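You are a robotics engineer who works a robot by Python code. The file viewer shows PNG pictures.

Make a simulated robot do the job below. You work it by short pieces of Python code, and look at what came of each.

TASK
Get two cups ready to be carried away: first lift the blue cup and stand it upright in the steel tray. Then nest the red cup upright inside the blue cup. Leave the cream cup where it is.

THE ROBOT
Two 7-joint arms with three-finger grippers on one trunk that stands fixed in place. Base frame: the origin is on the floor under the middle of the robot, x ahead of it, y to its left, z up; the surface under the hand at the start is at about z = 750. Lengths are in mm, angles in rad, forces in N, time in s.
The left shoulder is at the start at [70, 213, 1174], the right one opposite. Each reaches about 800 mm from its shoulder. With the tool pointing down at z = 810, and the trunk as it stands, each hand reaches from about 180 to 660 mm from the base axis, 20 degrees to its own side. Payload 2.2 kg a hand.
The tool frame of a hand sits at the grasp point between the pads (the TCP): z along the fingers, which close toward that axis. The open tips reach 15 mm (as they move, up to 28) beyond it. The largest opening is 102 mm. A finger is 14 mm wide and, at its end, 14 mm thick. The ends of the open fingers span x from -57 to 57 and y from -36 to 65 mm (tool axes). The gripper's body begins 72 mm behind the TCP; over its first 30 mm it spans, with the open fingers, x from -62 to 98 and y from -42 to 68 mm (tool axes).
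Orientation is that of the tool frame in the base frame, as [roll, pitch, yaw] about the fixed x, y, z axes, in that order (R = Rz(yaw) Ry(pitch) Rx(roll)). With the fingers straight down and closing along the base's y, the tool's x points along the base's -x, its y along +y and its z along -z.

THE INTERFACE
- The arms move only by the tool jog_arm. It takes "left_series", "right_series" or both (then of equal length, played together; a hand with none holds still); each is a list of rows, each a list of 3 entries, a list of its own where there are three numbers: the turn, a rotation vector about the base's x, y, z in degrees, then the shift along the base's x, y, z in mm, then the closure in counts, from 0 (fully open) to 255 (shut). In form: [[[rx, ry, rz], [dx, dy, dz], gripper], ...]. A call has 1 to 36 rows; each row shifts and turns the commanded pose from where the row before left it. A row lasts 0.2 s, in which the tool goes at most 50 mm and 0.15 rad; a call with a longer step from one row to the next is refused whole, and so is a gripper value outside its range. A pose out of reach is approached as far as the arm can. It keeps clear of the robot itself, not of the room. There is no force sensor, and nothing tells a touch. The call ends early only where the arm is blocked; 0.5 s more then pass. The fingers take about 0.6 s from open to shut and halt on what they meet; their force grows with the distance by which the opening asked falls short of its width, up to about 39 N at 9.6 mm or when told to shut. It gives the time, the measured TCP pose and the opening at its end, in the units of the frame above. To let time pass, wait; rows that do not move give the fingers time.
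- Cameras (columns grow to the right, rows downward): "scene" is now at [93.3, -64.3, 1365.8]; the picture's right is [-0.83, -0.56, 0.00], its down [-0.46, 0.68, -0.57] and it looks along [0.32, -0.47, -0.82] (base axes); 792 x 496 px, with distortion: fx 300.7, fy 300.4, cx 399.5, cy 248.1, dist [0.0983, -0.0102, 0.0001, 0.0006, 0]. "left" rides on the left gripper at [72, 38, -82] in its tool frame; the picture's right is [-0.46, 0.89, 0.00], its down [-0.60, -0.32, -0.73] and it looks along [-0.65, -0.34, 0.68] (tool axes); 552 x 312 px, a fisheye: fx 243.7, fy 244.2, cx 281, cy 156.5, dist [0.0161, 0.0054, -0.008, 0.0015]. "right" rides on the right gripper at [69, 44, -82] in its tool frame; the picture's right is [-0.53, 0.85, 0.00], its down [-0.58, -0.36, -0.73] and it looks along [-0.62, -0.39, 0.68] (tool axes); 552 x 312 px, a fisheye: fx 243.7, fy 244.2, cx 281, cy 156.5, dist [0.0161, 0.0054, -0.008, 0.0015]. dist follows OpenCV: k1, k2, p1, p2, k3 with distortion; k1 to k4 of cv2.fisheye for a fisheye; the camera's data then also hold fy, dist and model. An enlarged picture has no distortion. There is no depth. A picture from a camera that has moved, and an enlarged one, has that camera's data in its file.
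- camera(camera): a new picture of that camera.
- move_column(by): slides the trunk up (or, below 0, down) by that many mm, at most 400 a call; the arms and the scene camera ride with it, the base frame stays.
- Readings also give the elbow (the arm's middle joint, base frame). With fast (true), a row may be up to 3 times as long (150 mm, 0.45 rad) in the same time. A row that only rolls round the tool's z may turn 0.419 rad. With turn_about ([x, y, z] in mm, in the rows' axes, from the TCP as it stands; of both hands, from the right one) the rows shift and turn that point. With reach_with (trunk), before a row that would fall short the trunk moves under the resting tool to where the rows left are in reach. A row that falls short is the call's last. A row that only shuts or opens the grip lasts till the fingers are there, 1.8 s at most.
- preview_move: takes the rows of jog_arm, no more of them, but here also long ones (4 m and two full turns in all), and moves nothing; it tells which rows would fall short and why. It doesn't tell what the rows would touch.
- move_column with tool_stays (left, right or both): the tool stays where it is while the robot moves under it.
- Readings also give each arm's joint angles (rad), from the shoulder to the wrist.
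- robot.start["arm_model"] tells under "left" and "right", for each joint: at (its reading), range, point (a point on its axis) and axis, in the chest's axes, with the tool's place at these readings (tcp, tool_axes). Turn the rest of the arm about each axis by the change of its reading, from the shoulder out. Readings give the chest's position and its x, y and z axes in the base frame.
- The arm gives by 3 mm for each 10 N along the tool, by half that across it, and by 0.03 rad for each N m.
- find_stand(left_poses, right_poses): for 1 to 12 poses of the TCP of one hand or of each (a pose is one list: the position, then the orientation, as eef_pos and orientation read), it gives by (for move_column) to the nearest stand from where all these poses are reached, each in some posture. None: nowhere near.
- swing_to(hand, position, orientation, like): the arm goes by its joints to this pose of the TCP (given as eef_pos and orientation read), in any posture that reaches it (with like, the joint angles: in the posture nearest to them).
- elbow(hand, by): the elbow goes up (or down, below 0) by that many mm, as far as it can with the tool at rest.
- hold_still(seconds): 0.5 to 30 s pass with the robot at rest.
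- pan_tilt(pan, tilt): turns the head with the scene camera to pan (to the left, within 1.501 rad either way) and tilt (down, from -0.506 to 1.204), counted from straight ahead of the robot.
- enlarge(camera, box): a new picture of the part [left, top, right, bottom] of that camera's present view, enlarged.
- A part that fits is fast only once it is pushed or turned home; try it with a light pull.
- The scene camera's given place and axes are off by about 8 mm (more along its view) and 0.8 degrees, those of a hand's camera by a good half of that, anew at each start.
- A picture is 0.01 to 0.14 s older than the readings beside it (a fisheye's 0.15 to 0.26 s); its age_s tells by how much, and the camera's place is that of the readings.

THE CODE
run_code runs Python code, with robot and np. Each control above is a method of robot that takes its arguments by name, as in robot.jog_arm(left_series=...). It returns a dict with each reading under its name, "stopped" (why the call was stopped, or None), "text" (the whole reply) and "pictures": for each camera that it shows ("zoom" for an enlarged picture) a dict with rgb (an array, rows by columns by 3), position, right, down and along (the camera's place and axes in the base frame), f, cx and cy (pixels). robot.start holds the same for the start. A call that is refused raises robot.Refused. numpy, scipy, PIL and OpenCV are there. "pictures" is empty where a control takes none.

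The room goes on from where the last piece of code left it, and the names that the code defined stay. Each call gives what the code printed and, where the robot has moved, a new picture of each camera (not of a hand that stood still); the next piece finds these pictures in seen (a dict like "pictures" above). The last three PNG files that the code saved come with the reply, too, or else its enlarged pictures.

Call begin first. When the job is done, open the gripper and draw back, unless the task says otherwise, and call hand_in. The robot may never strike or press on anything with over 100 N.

Request:
begin()

```text
The code runs in /workdir/runs/start0.
time: 0.0
left_eef_pos: [461.4, -61.2, 1134.8]
left_orientation: [-3.141, -0.001, -3.139]
left_grip_width: 99.9
left_joint angles: [1.967, 0.012, -1.538, 1.218, -1.206, 1.738, -1.897]
left_elbow: [351.3, 188.7, 1290.6]
right_eef_pos: [295.9, -357.1, 1090.2]
right_orientation: [-3.14, 0.001, 3.141]
right_grip_width: 99.4
right_joint angles: [1.025, 1.566, -0.504, 2.267, -1.22, 1.965, -2.372]
right_elbow: [96.1, -514.9, 1187.2]
trunk travel left (down, up): [-712.0, 228.0]
chest position: [-0.9, -0.9, 1174.1]
chest axes: [[1.0, 0.0004, 0.0], [-0.0004, 1.0, 0.0], [0.0, 0.0, 1.0]]
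head pan, tilt: [-0.979, 0.969]
at 0 s; pictures: scene, right, left
```

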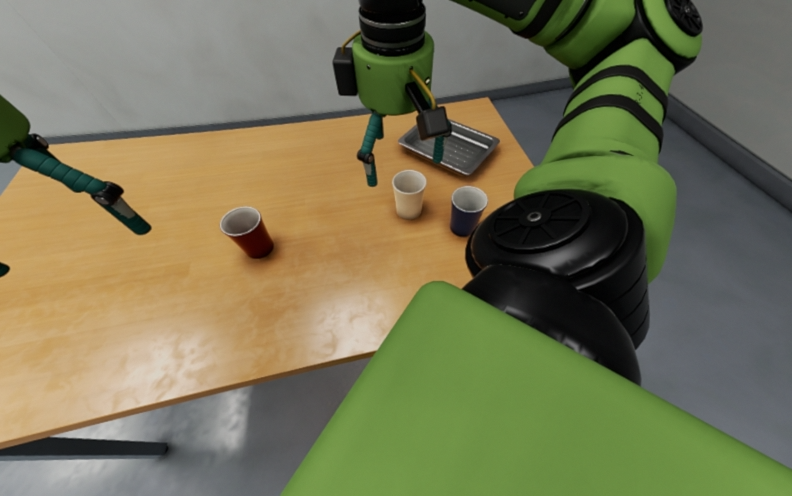

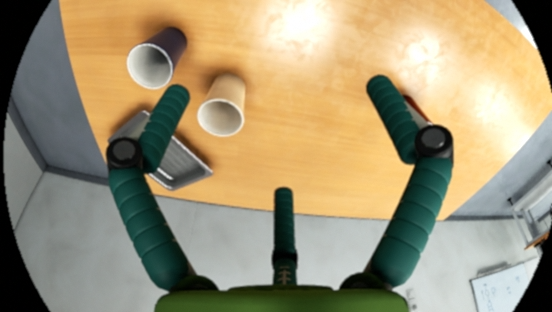

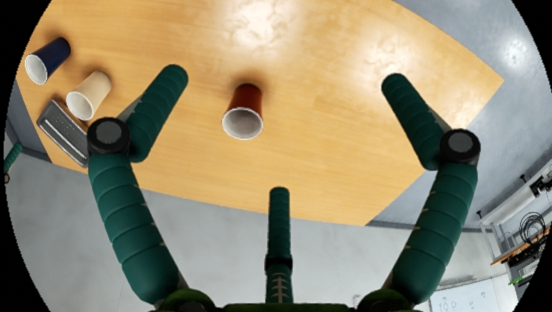

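```python
import numpy as np, cv2
from PIL import Image
S=robot.start
print(S.keys())
for k,p in S['pictures'].items():
    print(k,{a:(b if a!='rgb' else b.shape) for a,b in p.items()})
print(S['arm_model'])
z=robot.enlarge(camera='scene',box=[370,100,520,250])
print({a:(b if a!='rgb' else b.shape) for a,b in z['pictures']['zoom'].items()})
z1=z['pictures']['zoom']
z=robot.enlarge(camera='scene',box=[200,180,300,280])
z2=z['pictures']['zoom']
```

```text
dict_keys(['stopped', 'text', 'time', 'left_eef_pos', 'left_orientation', 'left_grip_width', 'left_joint angles', 'left_elbow', 'right_eef_pos', 'right_orientation', 'right_grip_width', 'right_joint angles', 'right_elbow', 'trunk travel left (down, up)', 'chest position', 'chest axes', 'head pan, tilt', 'pictures', 'arm_model'])
scene {'position': array([  93.3,  -64.3, 1365.8]), 'right': array([-0.8302, -0.5575,  0.    ]), 'down': array([-0.4595,  0.6842, -0.5664]), 'along': array([ 0.3158, -0.4702, -0.8241]), 'f': 300.7, 'cx': 399.5, 'cy': 248.1, 'fy': 300.4, 'dist': array([ 0.0983, -0.0102,  0.0001,  0.0006,  0.    ]), 'model': 'radial', 'age_s': 0.039, 'rgb': (496, 792, 3)}
right {'position': array([ 227.4, -313.7, 1171.3]), 'right': array([0.5336, 0.8457, 0.0012]), 'down': array([ 0.5766, -0.3648,  0.731 ]), 'along': array([ 0.6187, -0.3893, -0.6823]), 'f': 243.7, 'cx': 281.0, 'cy': 156.5, 'fy': 244.2, 'dist': array([ 0.0161,  0.0054, -0.008 ,  0.0015]), 'model': 'fisheye', 'age_s': 0.227, 'rgb': (312, 552, 3)}
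left {'position': array([ 389.3,  -22.4, 1216.7]), 'right': array([ 0.4629,  0.8864, -0.0017]), 'down': array([ 0.606 , -0.3151,  0.7304]), 'along': array([ 0.6469, -0.3392, -0.683 ]), 'f': 243.7, 'cx': 281.0, 'cy': 156.5, 'fy': 244.2, 'dist': array([ 0.0161,  0.0054, -0.008 ,  0.0015]), 'model': 'fisheye', 'age_s': 0.201, 'rgb': (312, 552, 3)}
{'left': {'at': [1.96786, 0.01292, -1.53798, 1.21824, -1.2062, 1.73835, -1.89717], 'range': [[-1.15192, 2.96706], [-0.40143, 2.56563], [-2.56563, 2.56563], [0.03491, 2.51327], [-2.86234, 2.86234], [-2.00713, 2.00713], [-3.00197, 3.00197]], 'point': [[70.0, 146.2, 0.0], [70.0, 213.3, 0.0], [153.4, 214.4, 35.0], [348.1, 188.5, 117.6], [401.3, 115.6, 142.5], [461.4, -61.2, 174.1], [461.4, -61.2, 119.1]], 'axis': [[0.0, -1.0, 0.0], [-0.3867, 0.0, 0.9222], [-0.9221, -0.0129, -0.3867], [0.3869, -0.0327, -0.9215], [-0.3177, 0.9335, -0.1665], [0.9467, 0.3221, -0.0008], [0.0009, 0.0001, 1.0]], 'slides': [False, False, False, False, False, False, False], 'tcp': [461.2, -61.2, -39.4], 'tool_axes': [[-1.0, -0.0015, 0.0009], [-0.0015, 1.0, -0.0001], [-0.0009, -0.0001, -1.0]]}, 'right': {'at': [1.02486, 1.56556, -0.50423, 2.26683, -1.22051, 1.96437, -2.37173], 'range': [[-1.15192, 2.96706], [-0.40143, 2.56563], [-2.56563, 2.56563], [0.03491, 2.51327], [-2.86234, 2.86234], [-2.00713, 2.00713], [-3.00197, 3.00197]], 'point': [[70.0, -146.2, 0.0], [70.0, -213.3, 0.0], [70.4, -303.8, -0.2], [96.3, -514.8, 13.5], [171.4, -479.5, 56.7], [296.9, -357.8, 129.3], [296.9, -357.8, 74.3]], 'axis': [[0.0, -1.0, 0.0], [-0.5192, 0.0, -0.8546], [0.0044, -1.0, -0.0027], [-0.4975, -0.0045, 0.8675], [0.6629, 0.6431, 0.3835], [-0.6963, 0.7177, 0.0001], [-0.0001, 0.0, -1.0]], 'slides': [False, False, False, False, False, False, False], 'tcp': [296.9, -357.8, -84.2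], 'tool_axes': [[-1.0, -0.0004, 0.0001], [-0.0004, 1.0, 0.0], [-0.0001, 0.0, -1.0]]}}
{'position': array([  93.3,  -64.3, 1365.8]), 'right': array([-0.8302, -0.5575,  0.    ]), 'down': array([-0.4595,  0.6842, -0.5664]), 'along': array([ 0.3158, -0.4702, -0.8241]), 'f': 1020.3, 'cx': 244.6, 'cy': 491.6, 'age_s': 0.039, 'rgb': (498, 792, 3)}
at 0 s; pictures: 002_zoom.png, 003_zoom.png
```

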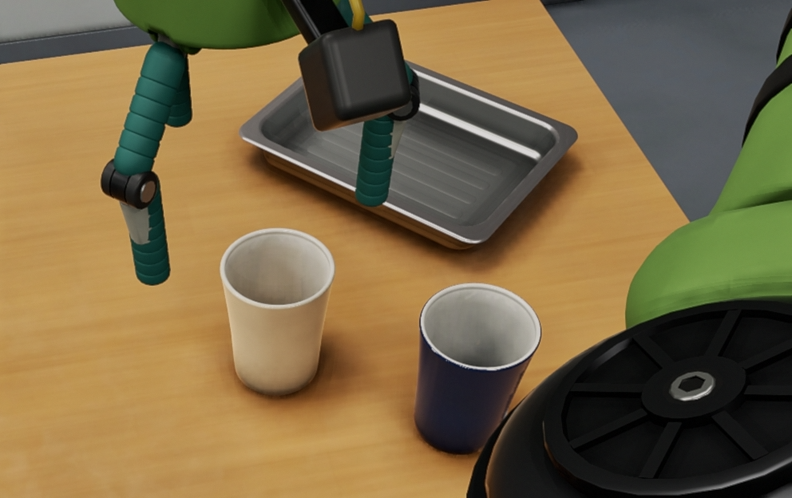

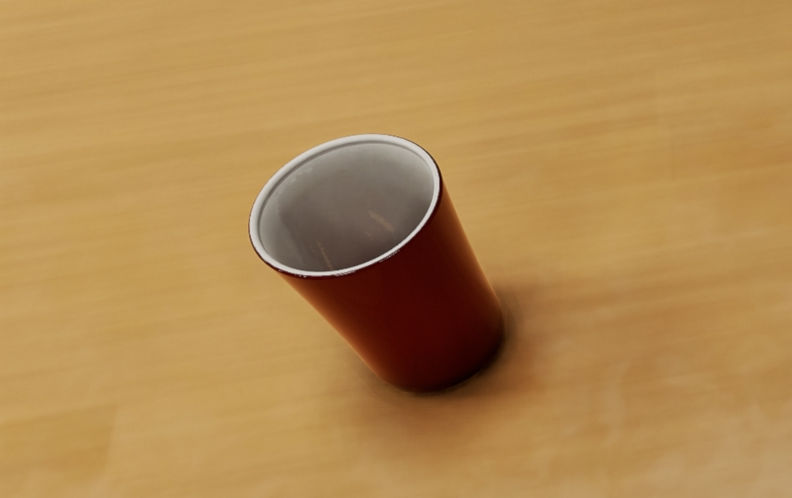

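```python
from scipy.spatial.transform import Rotation as Rot
from scipy.optimize import least_squares
def ray(p,u,v):
    fy=p.get('fy',p['f'])
    K=np.array([[p['f'],0,p['cx']],[0,fy,p['cy']],[0,0,1.]])
    pt=np.array([[[u,v]]],float)
    m=p.get('model')
    if m=='fisheye': x,y=cv2.fisheye.undistortPoints(pt,K,np.array(p['dist'],float))[0,0]
    elif m=='radial': x,y=cv2.undistortPoints(pt,K,np.array(p['dist'],float))[0,0]
    else: x,y=(u-p['cx'])/p['f'],(v-p['cy'])/fy
    d=x*np.array(p['right'])+y*np.array(p['down'])+np.array(p['along'])
    return np.array(p['position'],float),d/np.linalg.norm(d)
def onz(p,u,v,z):
    o,d=ray(p,u,v); return o+d*(z-o[2])/d[2]
def proj(p,X):
    X=np.atleast_2d(X)-np.array(p['position'])
    c=np.stack([X@np.array(p['right']),X@np.array(p['down']),X@np.array(p['along'])],1)
    fy=p.get('fy',p['f'])
    K=np.array([[p['f'],0,p['cx']],[0,fy,p['cy']],[0,0,1.]])
    m=p.get('model')
    if m=='fisheye':
        r=np.hypot(c[:,0],c[:,1]); th=np.arctan2(r,c[:,2]); k=p['dist']
        td=th*(1+k[0]*th**2+k[1]*th**4+k[2]*th**6+k[3]*th**8)
        s=td/np.maximum(r,1e-9)
        return np.stack([p['f']*c[:,0]*s+p['cx'],fy*c[:,1]*s+p['cy']],1)
    if m=='radial':
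        return cv2.projectPoints(c,np.zeros(3),np.zeros(3),K,np.array(p['dist'],float))[0][:,0]
    return np.stack([p['f']*c[:,0]/c[:,2]+p['cx'],fy*c[:,1]/c[:,2]+p['cy']],1)
def tri(rs):
    A=np.zeros((3,3));b=np.zeros(3)
    for o,d in rs:
        M=np.eye(3)-np.outer(d,d);A+=M;b+=M@o
    X=np.linalg.solve(A,b)
    return X,[round(float(np.linalg.norm(np.cross(X-o,d))),1) for o,d in rs]
np.set_printoptions(precision=1,suppress=True)
P=S['pictures']
print('blue',tri([ray(z1,480,326),ray(P['right'],150,66),ray(P['left'],36,68)]))
print('cream',tri([ray(z1,277,267),ray(P['right'],220,117),ray(P['left'],79,105)]))
print('red',tri([ray(z2,345,205),ray(P['left'],242,124)]))
for u,v in [(240,133),(474,246),(579,135)]: print(onz(z1,u,v,780))
z3=robot.enlarge(camera='right',box=[90,10,270,200])['pictures']['zoom']
z4=robot.enlarge(camera='left',box=[200,70,290,150])['pictures']['zoom']
```

```text
blue (array([ 234.7, -559.7,  849.4]), [4.2, 5.0, 4.6])
cream (array([ 379.2, -530.6,  851.7]), [2.3, 1.2, 2.9])
red (array([ 617.7, -227.2,  850.4]), [1.7, 1.7])
[ 544.1 -728.   780. ]
[ 297.5 -711.8  780. ]
[ 284.4 -898.9  780. ]
at 0 s; pictures: 004_zoom.png, 005_zoom.png
```

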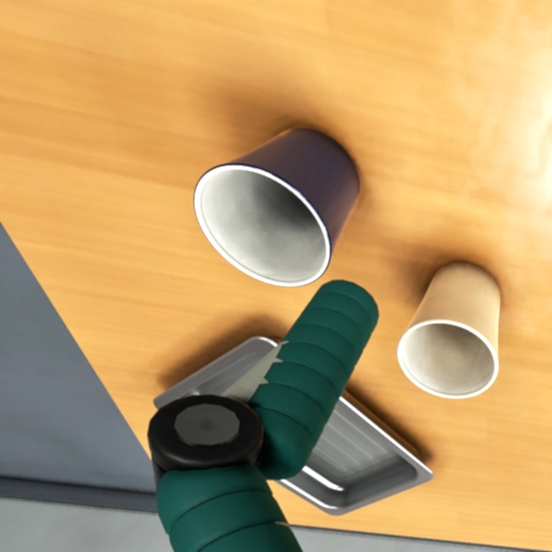

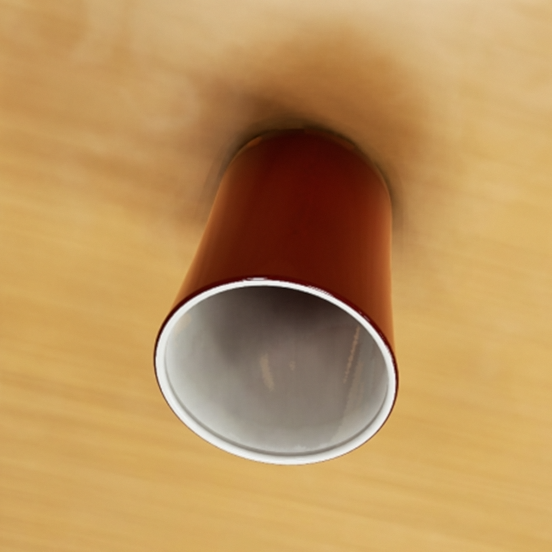

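```python
np.set_printoptions(precision=3,suppress=True)
def Rof(o): return Rot.from_euler('xyz',o)
state={}
def upd(r):
    for k,v in r.items():
        if k not in('pictures','text'): state[k]=v
    return r
upd(S)
def show(r,h='right'):
    print('t',r.get('time'),'stopped',r['stopped'],'pos',r[h+'_eef_pos'],'ori',r[h+'_orientation'],'w',r[h+'_grip_width'],'q',r[h+'_joint angles'],'elbow',r[h+'_elbow'],'chest',r.get('chest position'))
def pose(p,R): return list(map(float,p))+list(map(float,R.as_euler('xyz')))
Rdown=Rof([np.pi,0,np.pi])
def lean(az,tilt,spin=0):
    # fingers point outward toward azimuth az (deg), by tilt (deg) from straight down; spin about the vertical first
    a=np.radians(az); ax=np.array([np.sin(a),-np.cos(a),0])
    return Rot.from_rotvec(ax*np.radians(tilt))*Rot.from_euler('z',spin,degrees=True)*Rdown
print(lean(-60,20).as_matrix()[:,2])
for p in [(350,-770,850),(380,-790,850),(414,-813,850)]:
    for t in [0,10,15,20,25,30,35]:
        try:
            r=robot.find_stand(right_poses=[pose(p,lean(-62,t,-30))])
            print(p,t,r['text'][:200])
        except robot.Refused as e: print(p,t,'ref',e)
rows=[[[0,0,-4],[3,-30,-4],0]]*8
print(robot.preview_move(right_series=rows)['text'])
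```

```text
[ 0.171 -0.296 -0.94 ]
(350, -770, 850) 0 by: None
(350, -770, 850) 10 by: None
(350, -770, 850) 15 by: None
(350, -770, 850) 20 by: -100.0
(350, -770, 850) 25 by: -100.0
(350, -770, 850) 30 by: -100.0
(350, -770, 850) 35 by: -100.0
(380, -790, 850) 0 by: None
(380, -790, 850) 10 by: None
(380, -790, 850) 15 by: None
(380, -790, 850) 20 by: None
(380, -790, 850) 25 by: None
(380, -790, 850) 30 by: -100.0
(380, -790, 850) 35 by: -100.0
(414, -813, 850) 0 by: None
(414, -813, 850) 10 by: None
(414, -813, 850) 15 by: None
(414, -813, 850) 20 by: None
(414, -813, 850) 25 by: None
(414, -813, 850) 30 by: None
(414, -813, 850) 35 by: None
every row is in reach
at 0 s; pictures: scene
```

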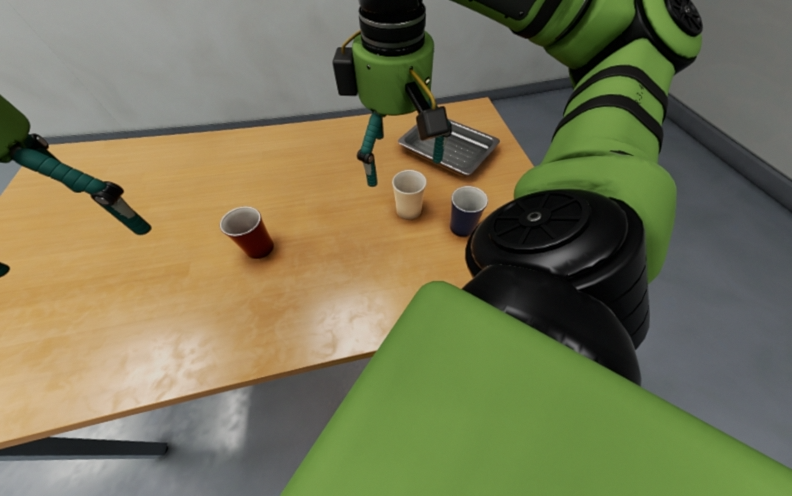

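```python
r=upd(robot.jog_arm(right_series=rows)); show(r)
v1=robot.camera(camera='right')['pictures']['right']
```

```text
t 2.3 stopped None pos [321.7, -598.0, 1058.7] ori [3.14, -0.001, 2.583] w 99.4 q [0.859, 1.733, -0.665, 1.464, -1.484, 1.78, -2.794] elbow [58.6, -517.1, 1212.9] chest [-1.0, -0.7, 1174.1]
at 2 s; pictures: scene, right
```

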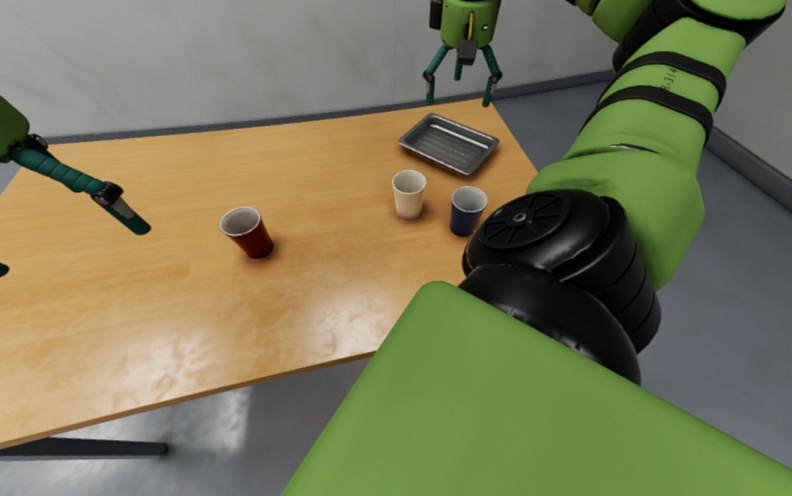

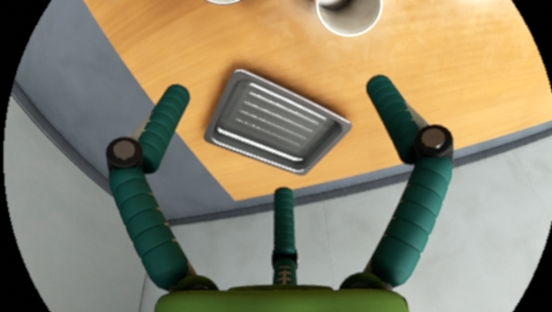

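```python
t1=robot.enlarge(camera='right',box=[195,45,360,195])['pictures']['zoom']
t2=robot.enlarge(camera='scene',box=[390,105,510,185])['pictures']['zoom']
```

```text
at 2 s; pictures: 032_zoom.png, 033_zoom.png
```

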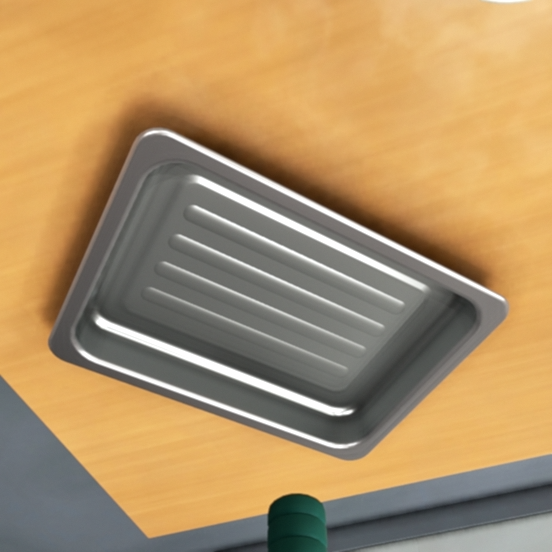

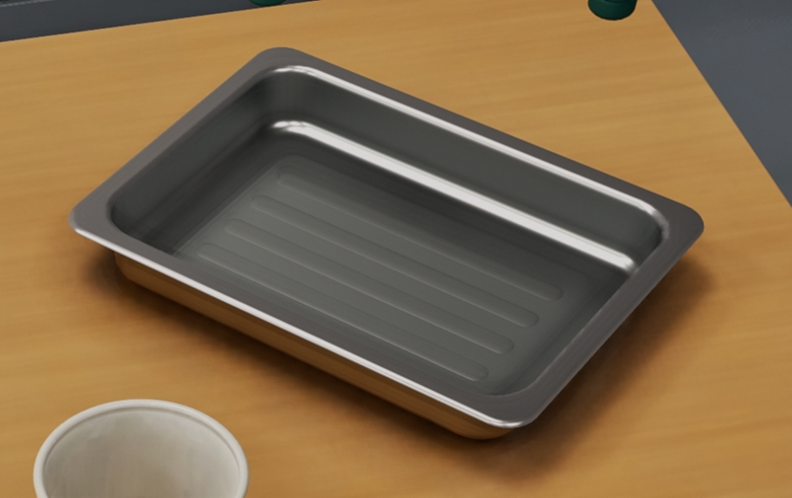

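```python
np.set_printoptions(precision=1,suppress=True)
for a,b in [((145,122),(522,434)),((516,302),(62,222)),((357,466),(276,41)),((42,351),(712,219)),((185,210),(487,377)),((404,305),(203,250)),((141,291),(562,296)),((348,372),(279,180))]:
    print(tri([ray(t1,*a),ray(t2,*b)]))
print(tri([ray(t1,516,302),ray(z3,436,475)]),tri([ray(t1,357,466),ray(z3,336,519)]))
print('table corner',onz(t1,148,538,750),onz(z1,541,-2,750))
for a in [(185,210),(404,305),(141,291),(348,372)]: print(onz(t1,*a,753))
for a in [(487,377),(203,250),(562,296),(279,180)]: print(onz(t2,*a,753))
```

```text
(array([ 294.5, -716.6,  776.7]), [1.3, 1.3])
(array([ 549. , -730.2,  774.1]), [2.0, 2.0])
(array([ 536.8, -916.1,  779.9]), [1.8, 1.8])
(array([ 281.2, -889.4,  789.3]), [1.0, 1.0])
(array([ 334.9, -773.6,  749.8]), [0.6, 0.6])
(array([ 496.1, -777.6,  751.6]), [0.8, 0.8])
(array([ 328.8, -840.3,  756. ]), [0.5, 0.5])
(array([ 494.8, -852.5,  748.9]), [1.3, 1.3])
(array([ 556.4, -736.5,  762.4]), [1.2, 1.2]) (array([ 556.1, -943.1,  755.1]), [3.8, 3.8])
table corner [  427.2 -1134.9   750. ] [  425.7 -1142.5   750. ]
[ 335.  -771.2  753. ]
[ 494.5 -776.7  753. ]
[ 329.6 -842.4  753. ]
[ 491.2 -849.1  753. ]
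[ 333.2 -770.3  753. ]
[ 496.1 -776.1  753. ]
[ 329.6 -844.6  753. ]
[ 493.5 -847.4  753. ]
at 2 s; pictures: none, as the robot has not moved
```

```python
def cur(h='right'): return np.array(state[h+'_eef_pos'],float),Rof(state[h+'_orientation'])
grip={'right':0,'left':0}
def mkrows(p0,R0,p1,R1,g,step=30,astep=6.5,ease=True):
    dp=np.array(p1,float)-p0; rv=(R1*R0.inv()).as_rotvec(degrees=True)
    n=int(max(1,np.ceil(np.linalg.norm(dp)/step),np.ceil(np.linalg.norm(rv)/astep)))
    w=np.ones(n)
    if ease and n>=2: w=np.r_[0.5,np.ones(n-1),0.5]
    w=w/w.sum()
    return [[(rv*a).tolist(),(dp*a).tolist(),int(g)] for a in w]
def goto(p,R=None,h='right',step=30,astep=6.5,preview=False,quiet=False,**kw):
    p0,R0=cur(h)
    if R is None: R=R0
    rows=mkrows(p0,R0,p,R,grip[h],step,astep)
    if preview:
        print(robot.preview_move(**{h+'_series':rows})['text']); return
    for i in range(0,len(rows),36):
        r=upd(robot.jog_arm(**{h+'_series':rows[i:i+36]},**kw))
        if r['stopped']: break
    if not quiet: show(r,h)
    p1,R1=cur(h)
    e=np.linalg.norm(p1-p); ea=np.degrees((R1*R.inv()).magnitude())
    if e>4 or ea>2 or r['stopped']: print('!! off by',round(e,1),round(ea,1),r['text'][:400])
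    return r
def zoomat(cam,X,half,pic=None):
    if pic is None: pic=robot.camera(camera=cam)['pictures'][cam]
    u,v=proj(pic,X)[0]; H,W=pic['rgb'].shape[:2]
    box=[int(max(0,u-half)),int(max(0,v-half)),int(min(W,u+half)),int(min(H,v+half))]
    z=robot.enlarge(camera=cam,box=box)['pictures']['zoom']
    if cam!='scene': z['tool']=cur(cam)
    z['cam']=cam
    return z
def sheet(ps,name,cols=3,s=1.0):
    ims=[Image.fromarray(np.asarray(p['rgb'] if isinstance(p,dict) else p).astype(np.uint8)) for p in ps]
    w=max(i.width for i in ims);h=max(i.height for i in ims)
    rws=(len(ims)+cols-1)//cols
    o=Image.new('RGB',(w*min(cols,len(ims)),h*rws))
    for k,i in enumerate(ims): o.paste(i,((k%cols)*w,(k//cols)*h))
    if s!=1: o=o.resize((int(o.width*s),int(o.height*s)),Image.LANCZOS)
    o.save(name)
blue=np.array([235,-560,850.])
views=[]
def viewpose(X,spin,back=60,h=110):
    R=lean(0,0,spin); d=R.apply([-69,-44,0]); d/=np.linalg.norm(d)
    return X-d*back+[0,0,h],R
for spin in [-25,30,90,150]:
    p,R=viewpose(blue,spin,back=25,h=110)
    print(spin,p); goto(p,R,preview=True)
```

```text
-25 [ 221.6 -538.9  960. ]
every row is in reach
30 [ 210.  -558.9  960. ]
right hand would fall short: row 3, 4, 5, 6, 7, 8, 9, 10, 11 (row 3: joint 7 at its end (1 is at the shoulder); short by 4.0 mm and 0.035 rad; another posture of the arm reaches the last pose; with reach_with the robot looks for a place from which the rows are in reach)
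90 [ 221.6 -581.1  960. ]
right hand would fall short: row 3, 4, 5, 6, 7, 8, 9, 10, 11, 12, 13, 14, 15, 16, 17, 18, 19, 20 (row 3: joint 7 at its end (1 is at the shoulder); short by 4.0 mm and 0.052 rad; another posture of the arm reaches the last pose; with reach_with the robot looks for a place from which the rows are in reach)
150 [ 246.5 -582.2  960. ]
every row is in reach
at 2 s; pictures: scene
```

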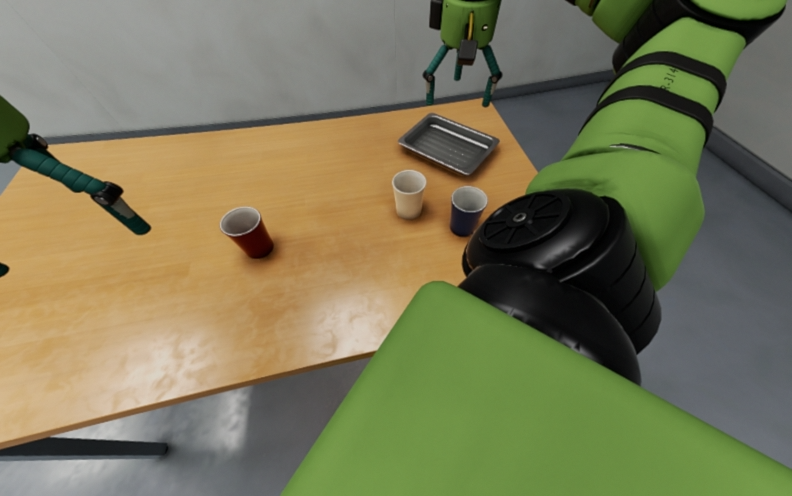

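```python
for spin in [-32,-92,-152,-212]:
    p,R=viewpose(blue,spin,back=25,h=110)
    r=goto(p,R)
    if r['stopped']: break
    views.append(zoomat('right',blue-[0,0,25],85))
sheet(views,'a.png',cols=2)
```

```text
t 4.3 stopped None pos [223.7, -537.0, 961.3] ori [-3.141, 0.001, 2.583] w 99.4 q [0.956, 2.131, -1.271, 2.018, -1.381, 1.227, -2.679] elbow [-37.1, -483.1, 1264.4] chest [0.3, -0.4, 1175.3]
t 6.9 stopped None pos [249.7, -539.7, 959.2] ori [-3.14, -0.001, 1.538] w 99.4 q [0.848, 2.061, -1.168, 1.957, -1.358, 1.223, -1.613] elbow [-9.6, -491.2, 1262.4] chest [0.2, 0.1, 1174.9]
t 9.7 stopped None pos [258.2, -561.1, 959.7] ori [3.139, -0.002, 0.49] w 99.4 q [0.761, 2.037, -1.11, 1.854, -1.318, 1.208, -0.635] elbow [2.4, -496.8, 1262.9] chest [0.6, -0.5, 1173.1]
t 12.4 stopped None pos [247.0, -581.0, 958.4] ori [-3.138, -0.001, -0.558] w 100.0 q [0.688, 2.066, -1.119, 1.785, -1.246, 1.152, 0.3] elbow [4.0, -488.9, 1276.2] chest [0.6, -0.2, 1175.2]
at 12 s; pictures: scene, right, a.png
```

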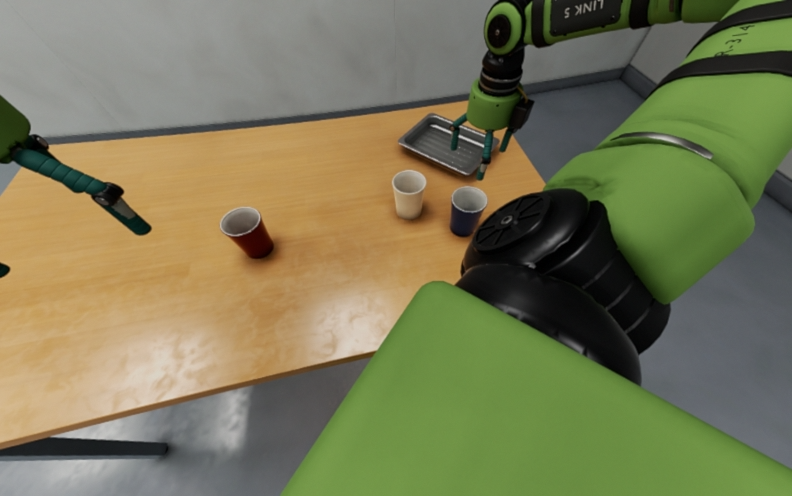

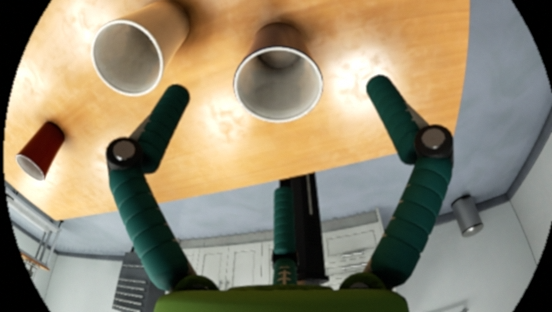

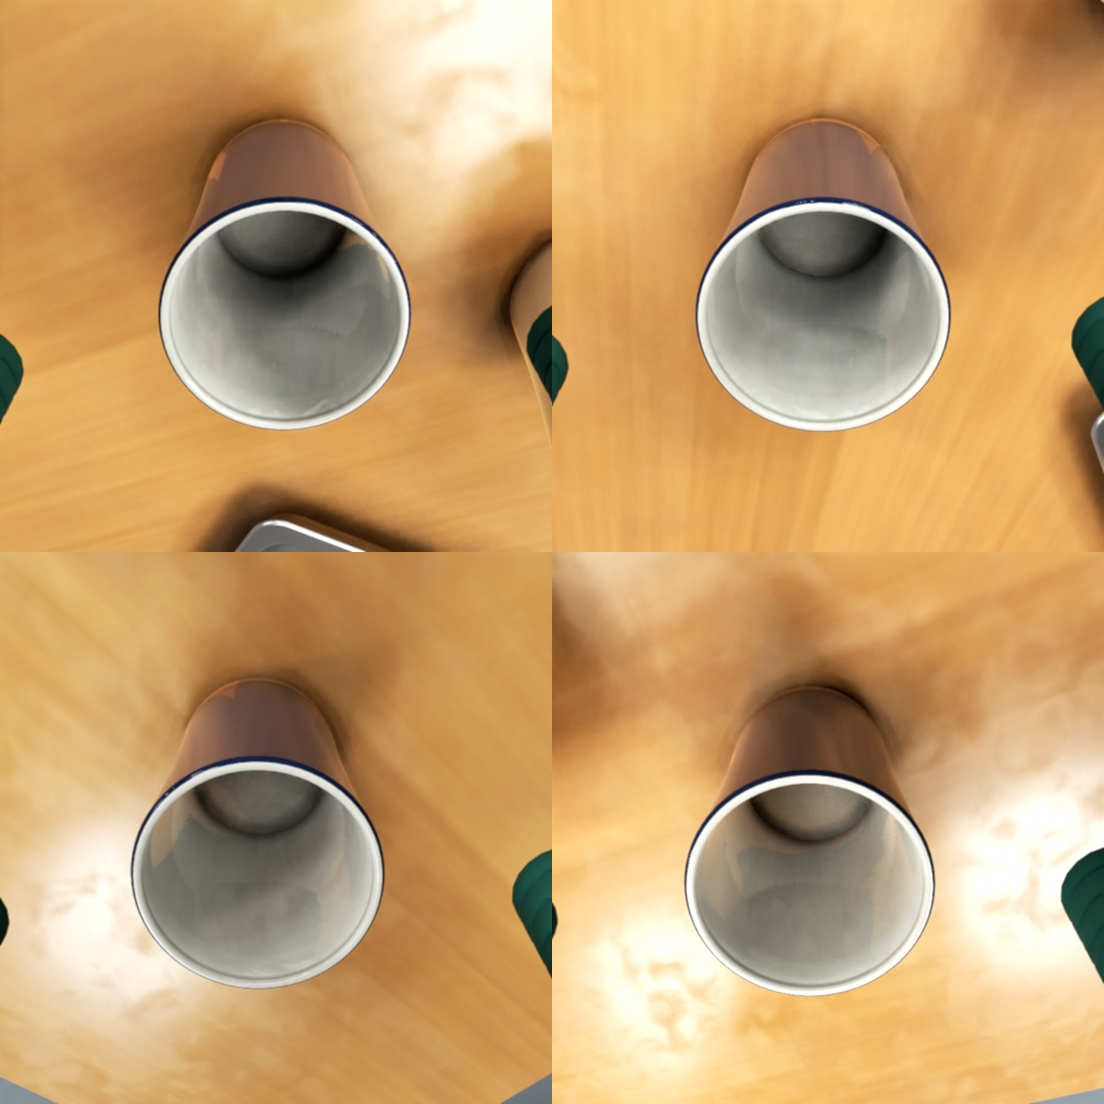

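```python
from scipy.ndimage import map_coordinates, gaussian_filter
def rimpts(z,c,a,b,w=12,n=72,ch=1):
    # ellipse guess centre c, semi axes a,b; find the steepest bright->dark edge going outward
    im=gaussian_filter(z['rgb'][:,:,ch].astype(float),0.7)
    pts=[]
    for t in np.linspace(0,2*np.pi,n,endpoint=False):
        q=np.array([c[0]+a*np.cos(t),c[1]+b*np.sin(t)]); nn=np.array([b*np.cos(t),a*np.sin(t)]); nn/=np.linalg.norm(nn)
        s=np.arange(-w,w,0.25); L=q+s[:,None]*nn
        val=map_coordinates(im,[L[:,1],L[:,0]],order=1)
        g=val[4:]-val[:-4]; i=np.argmin(g)
        pts.append(L[i+2])
    return np.array(pts)
gs=[((285,315),123,113),((271,316),124,113),((258,321),124,113),((257,332),123,110)]
for z,g in zip(views,gs): z['rim']=rimpts(z,*g,w=6)
def corr(z,c):
    # c: 3 shift (camera axes, mm) + 3 rot (camera axes, rad)
    A=np.stack([z['right'],z['down'],z['along']],1)
    q=dict(z); q['position']=np.array(z['position'])+A@c[:3]
    B=A@Rot.from_rotvec(c[3:]).as_matrix()
    q['right'],q['down'],q['along']=B.T
    return q
def backz(z,pts,h):
    d=((pts[:,0]-z['cx'])/z['f'])[:,None]*z['right']+((pts[:,1]-z['cy'])/z['f'])[:,None]*z['down']+z['along']
    return z['position']+d*((h-z['position'][2])/d[:,2])[:,None]
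def res(x):
    o=[]
    for z in views:
        X=backz(corr(z,x[4:]),z['rim'],x[2]); o+=list((np.hypot(X[:,0]-x[0],X[:,1]-x[1])-x[3])/0.5/4)
    return np.r_[o,x[4:7]/3,x[7:]/0.006]
f=least_squares(res,np.r_[blue,38,np.zeros(6)],loss='soft_l1')
np.set_printoptions(precision=3,suppress=True)
print(f.x,np.std(f.fun[:-6])*2)
print(np.sqrt(np.diag(np.linalg.inv(f.jac.T@f.jac))))
def fitc(X):
    g=least_squares(lambda x:np.hypot(X[:,0]-x[0],X[:,1]-x[1])-x[2],[*X[:,:2].mean(0),38],loss='soft_l1',f_scale=0.3); return g.x,np.std(g.fun)
for z in views: print(fitc(backz(corr(z,f.x[4:]),z['rim'],f.x[2])))
cc=f.x[4:].copy()
```

```text
[ 236.868 -556.272  857.974   37.974    1.064   -0.807   -0.337   -0.001
    0.002    0.001] 0.556669418068404
[0.195 0.213 6.562 1.125 1.224 3.124 3.006 0.006 0.006 0.006]
(array([ 237.045, -555.735,   37.879]), np.float64(0.11003779141609728))
(array([ 236.906, -556.529,   38.113]), np.float64(0.14589419579828256))
(array([ 235.85 , -556.063,   37.949]), np.float64(0.11458447206640994))
(array([ 237.643, -556.768,   37.921]), np.float64(0.10736189149196011))
at 12 s; pictures: none, as the robot has not moved
```

```python
def circ(c,r,n=72,ax=None):
    t=np.linspace(0,2*np.pi,n,endpoint=False)
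    Q=np.stack([r*np.cos(t),r*np.sin(t),0*t],1)
    if ax is not None: Q=ax.apply(Q)
    return np.array(c)+Q
def rim2(z,c,r,w=8,ch=1,cal=None,ax=None):
    im=gaussian_filter(z['rgb'][:,:,ch].astype(float),0.7)
    zz=corr(z,cal) if cal is not None else z
    U=proj(zz,circ(c,r,ax=ax)); cen=U.mean(0); pts=[]
    for k,q in enumerate(U):
        tg=U[(k+1)%len(U)]-U[k-1]; nn=np.array([tg[1],-tg[0]]); nn/=np.linalg.norm(nn)
        if nn@(q-cen)<0: nn=-nn
        s=np.arange(-w,w,0.25); L=q+s[:,None]*nn
        val=map_coordinates(im,[L[:,1],L[:,0]],order=1)
        g=val[4:]-val[:-4]; pts.append(L[np.argmin(g)+2])
    return np.array(pts)
def draw(z,curves,pts=None,cal=None):
    im=np.ascontiguousarray(z['rgb']).copy(); zz=corr(z,cal) if cal is not None else z
    for C in curves:
        U=proj(zz,C)
        for u in U: cv2.circle(im,(int(round(u[0]*16)),int(round(u[1]*16))),12,(0,255,0),-1,cv2.LINE_AA,4)
    if pts is not None:
        for u in pts: cv2.circle(im,(int(round(u[0]*16)),int(round(u[1]*16))),12,(255,0,0),-1,cv2.LINE_AA,4)
    return im
blue=np.array([237,-556.3,855])
p,R=viewpose(blue,-212,back=110,h=60)
print(p)
r=goto(p,R)
views.append(zoomat('right',blue-[0,0,35],85))
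views[-1]['rim']=rim2(views[-1],blue,38,w=14,ch=2,cal=cc)
z3['rim']=rim2(z3,blue,38,w=10,ch=2,cal=cc)
sheet([draw(z,[circ(blue,38),circ([*blue[:2],750],27)],z['rim'],cc) for z in [views[-1],z3]],'a.png',s=1.5)
```

```text
[ 284.313 -655.605  915.   ]
t 13.9 stopped None pos [284.5, -657.8, 916.5] ori [3.141, 0.005, -0.559] w 99.9 q [0.628, 1.772, -1.033, 1.304, -1.297, 1.244, 0.094] elbow [60.5, -514.7, 1215.3] chest [0.6, -0.1, 1175.2]
at 14 s; pictures: scene, right, a.png
```

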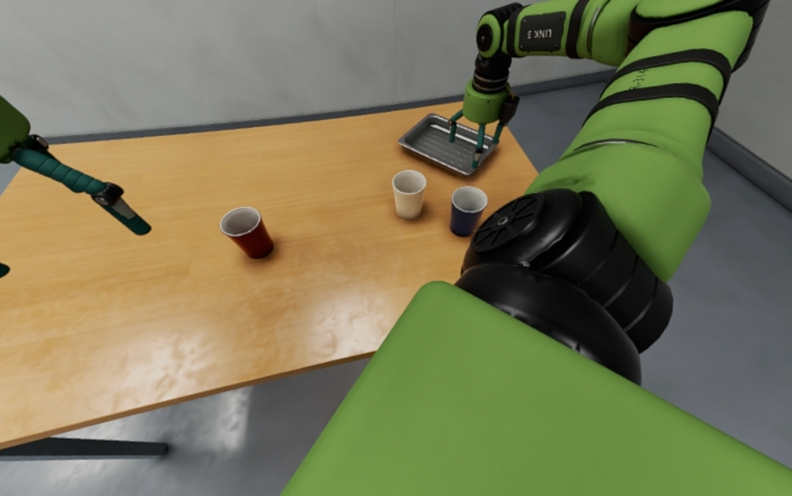

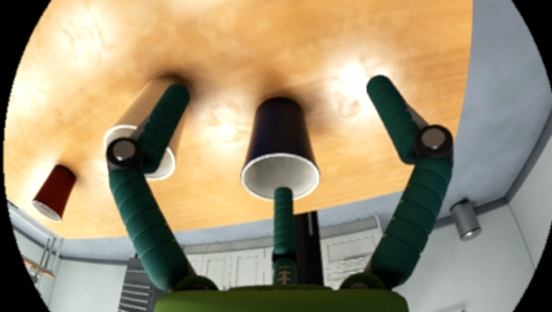

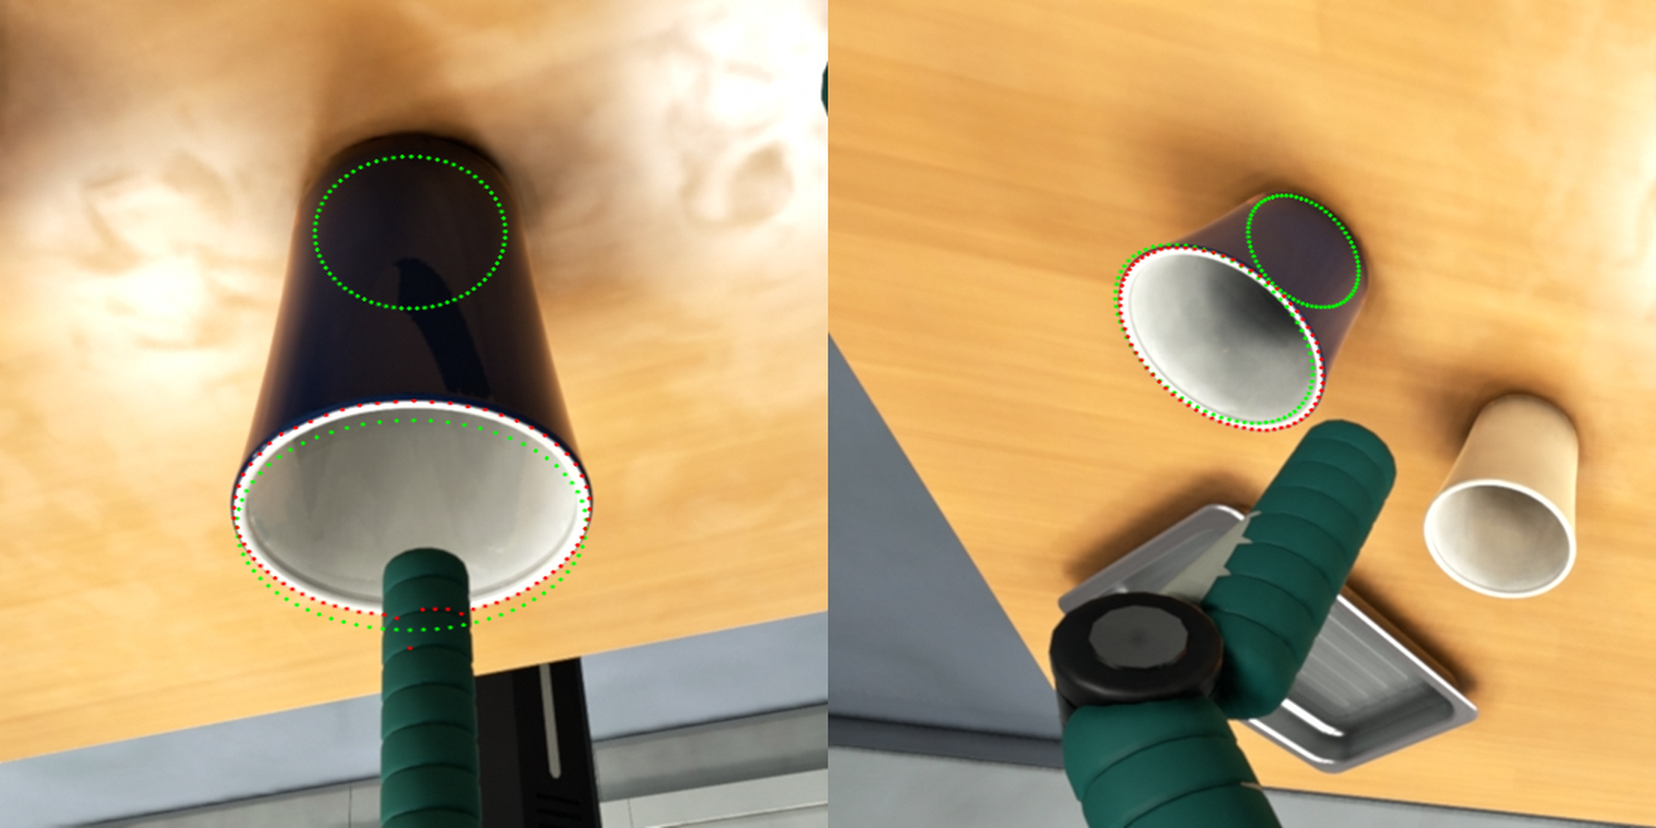

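```python
v=views[-1]; v['rim']=v['rim'][~((v['rim'][:,0]>250)&(v['rim'][:,0]<318)&(v['rim'][:,1]>380))]
views.append(z3)
f=least_squares(res,np.r_[blue,38,np.zeros(6)],loss='soft_l1')
print(f.x,np.std(f.fun[:-6])*2)
print(np.sqrt(np.diag(np.linalg.inv(f.jac.T@f.jac))))
for z in views: print(fitc(backz(corr(z,f.x[4:]),z['rim'],f.x[2])))
cc=f.x[4:].copy(); blue=f.x[:3].copy(); Rr=f.x[3]
sheet([draw(z,[circ(blue,Rr),circ([*blue[:2],751],30)],None,cc) for z in [views[-2],views[0],views[1],z3]],'a.png',cols=2,s=1.3)
```

```text
[ 236.875 -556.286  844.132   40.461   -1.805   -7.846   -4.611   -0.006
    0.014    0.007] 0.5085079629660191
[0.171 0.187 9.28  0.149 0.798 6.917 6.339 0.004 0.003 0.002]
(array([ 237.26 , -555.582,   40.439]), np.float64(0.09379207691844618))
(array([ 236.913, -556.595,   40.705]), np.float64(0.1083150592588503))
(array([ 235.805, -556.049,   40.527]), np.float64(0.12053892263232346))
(array([ 237.49 , -556.414,   40.514]), np.float64(0.09849518541561725))
(array([ 236.984, -556.653,   40.41 ]), np.float64(0.21188774491552437))
(array([ 236.707, -556.49 ,   40.133]), np.float64(0.16746632937945555))
at 14 s; pictures: a.png
```

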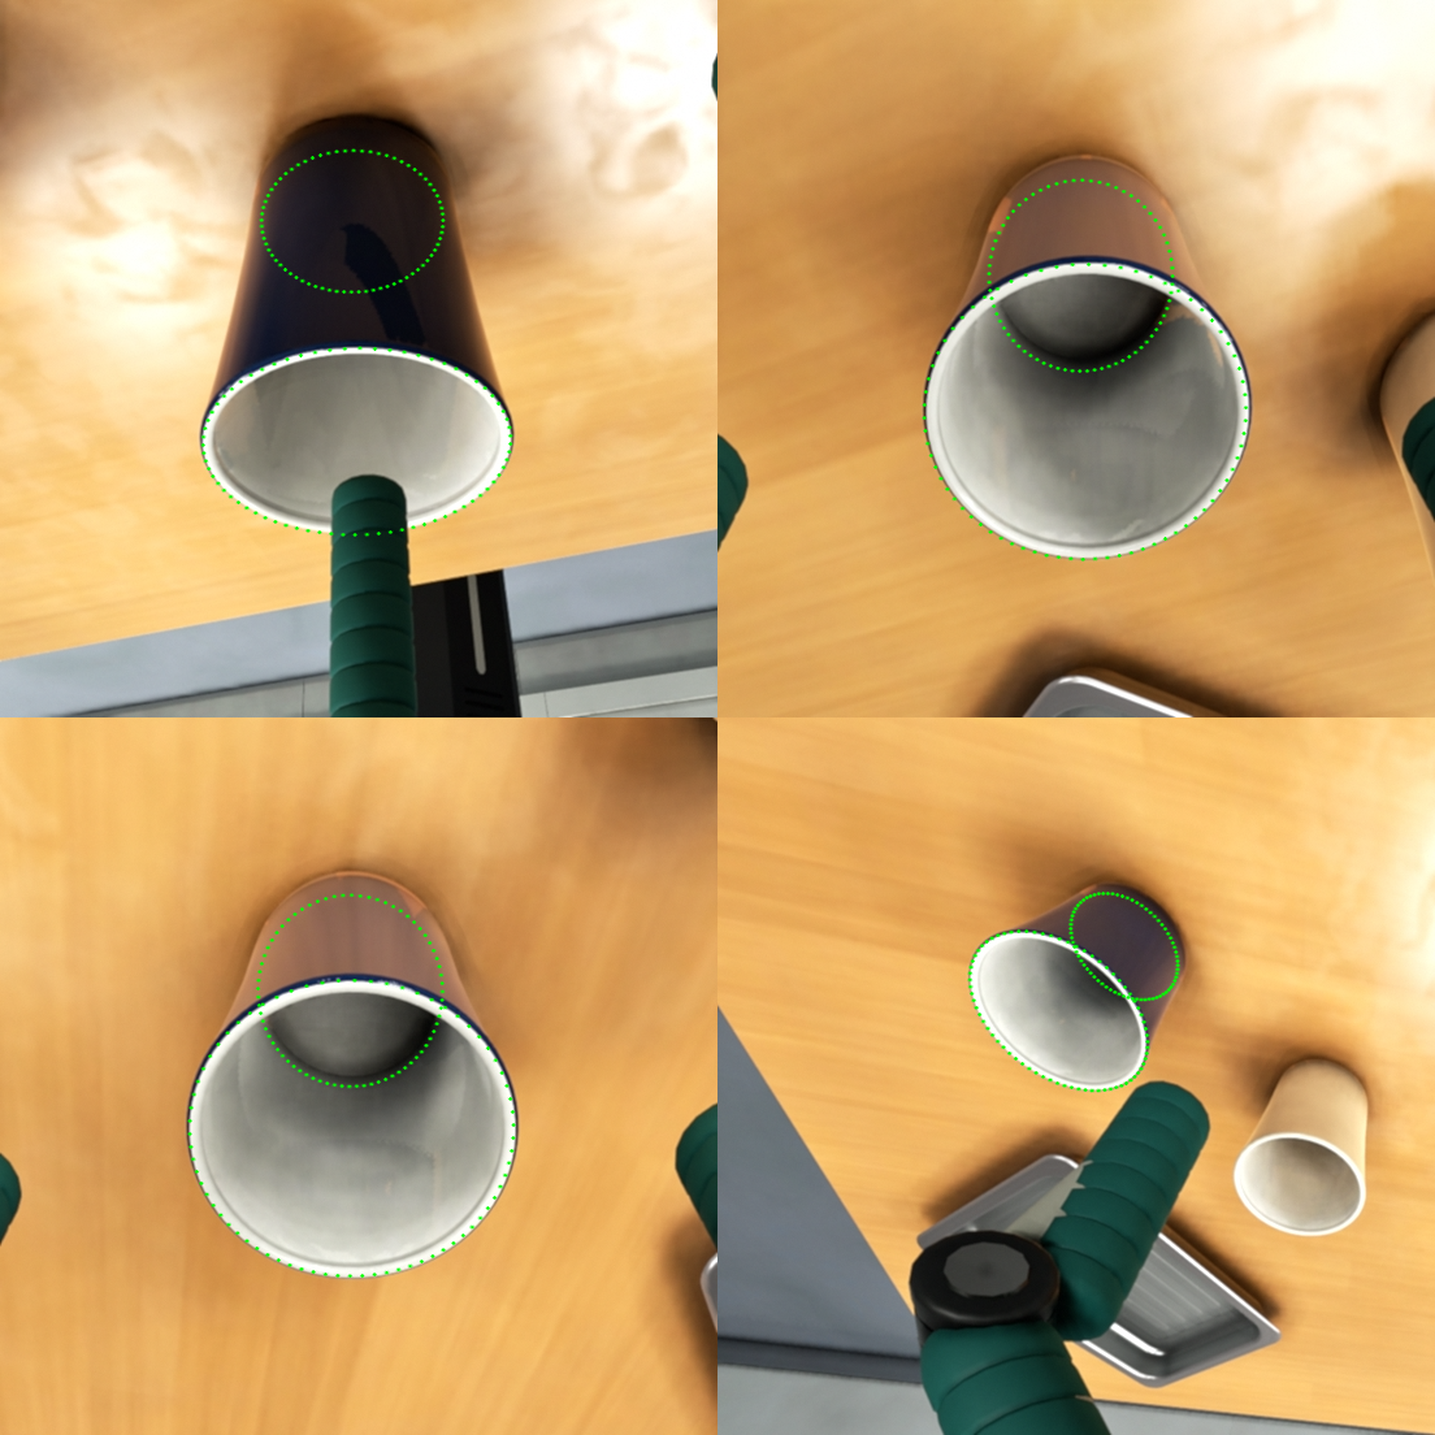

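```python
for z,(u,v) in [(views[4],(271.5,89)),(views[0],(282,119)),(views[1],(270,118))]:
    for h in (735,740,745,750):
        X=onz(corr(z,cc),u,v,h); print(h,round(np.linalg.norm(X[:2]-blue[:2]),1),end=' | ')
    print()
r=upd(robot.pan_tilt(pan=0.0,tilt=0.5))
pl,Rl=cur('left')
fz=[zoomat('scene',pl+[0,0,35],85)]
for g in (50,100):
    r=upd(robot.jog_arm(left_series=[[[0,0,0],[0,0,0],g]]*2)); print(g,r['left_grip_width'])
    fz.append(zoomat('scene',pl+[0,0,35],85))
r=upd(robot.jog_arm(left_series=[[[0,0,0],[0,0,0],0]]*2)); print(r['left_grip_width'])
sheet(fz,'a.png',cols=2)
```

```text
735 31.7 | 740 35.0 | 745 38.3 | 750 41.6 | 
735 32.4 | 740 33.7 | 745 35.0 | 750 36.3 | 
735 32.0 | 740 33.3 | 745 34.6 | 750 36.0 | 
50 80.0
100 60.1
99.8
at 18 s; pictures: scene, a.png
```

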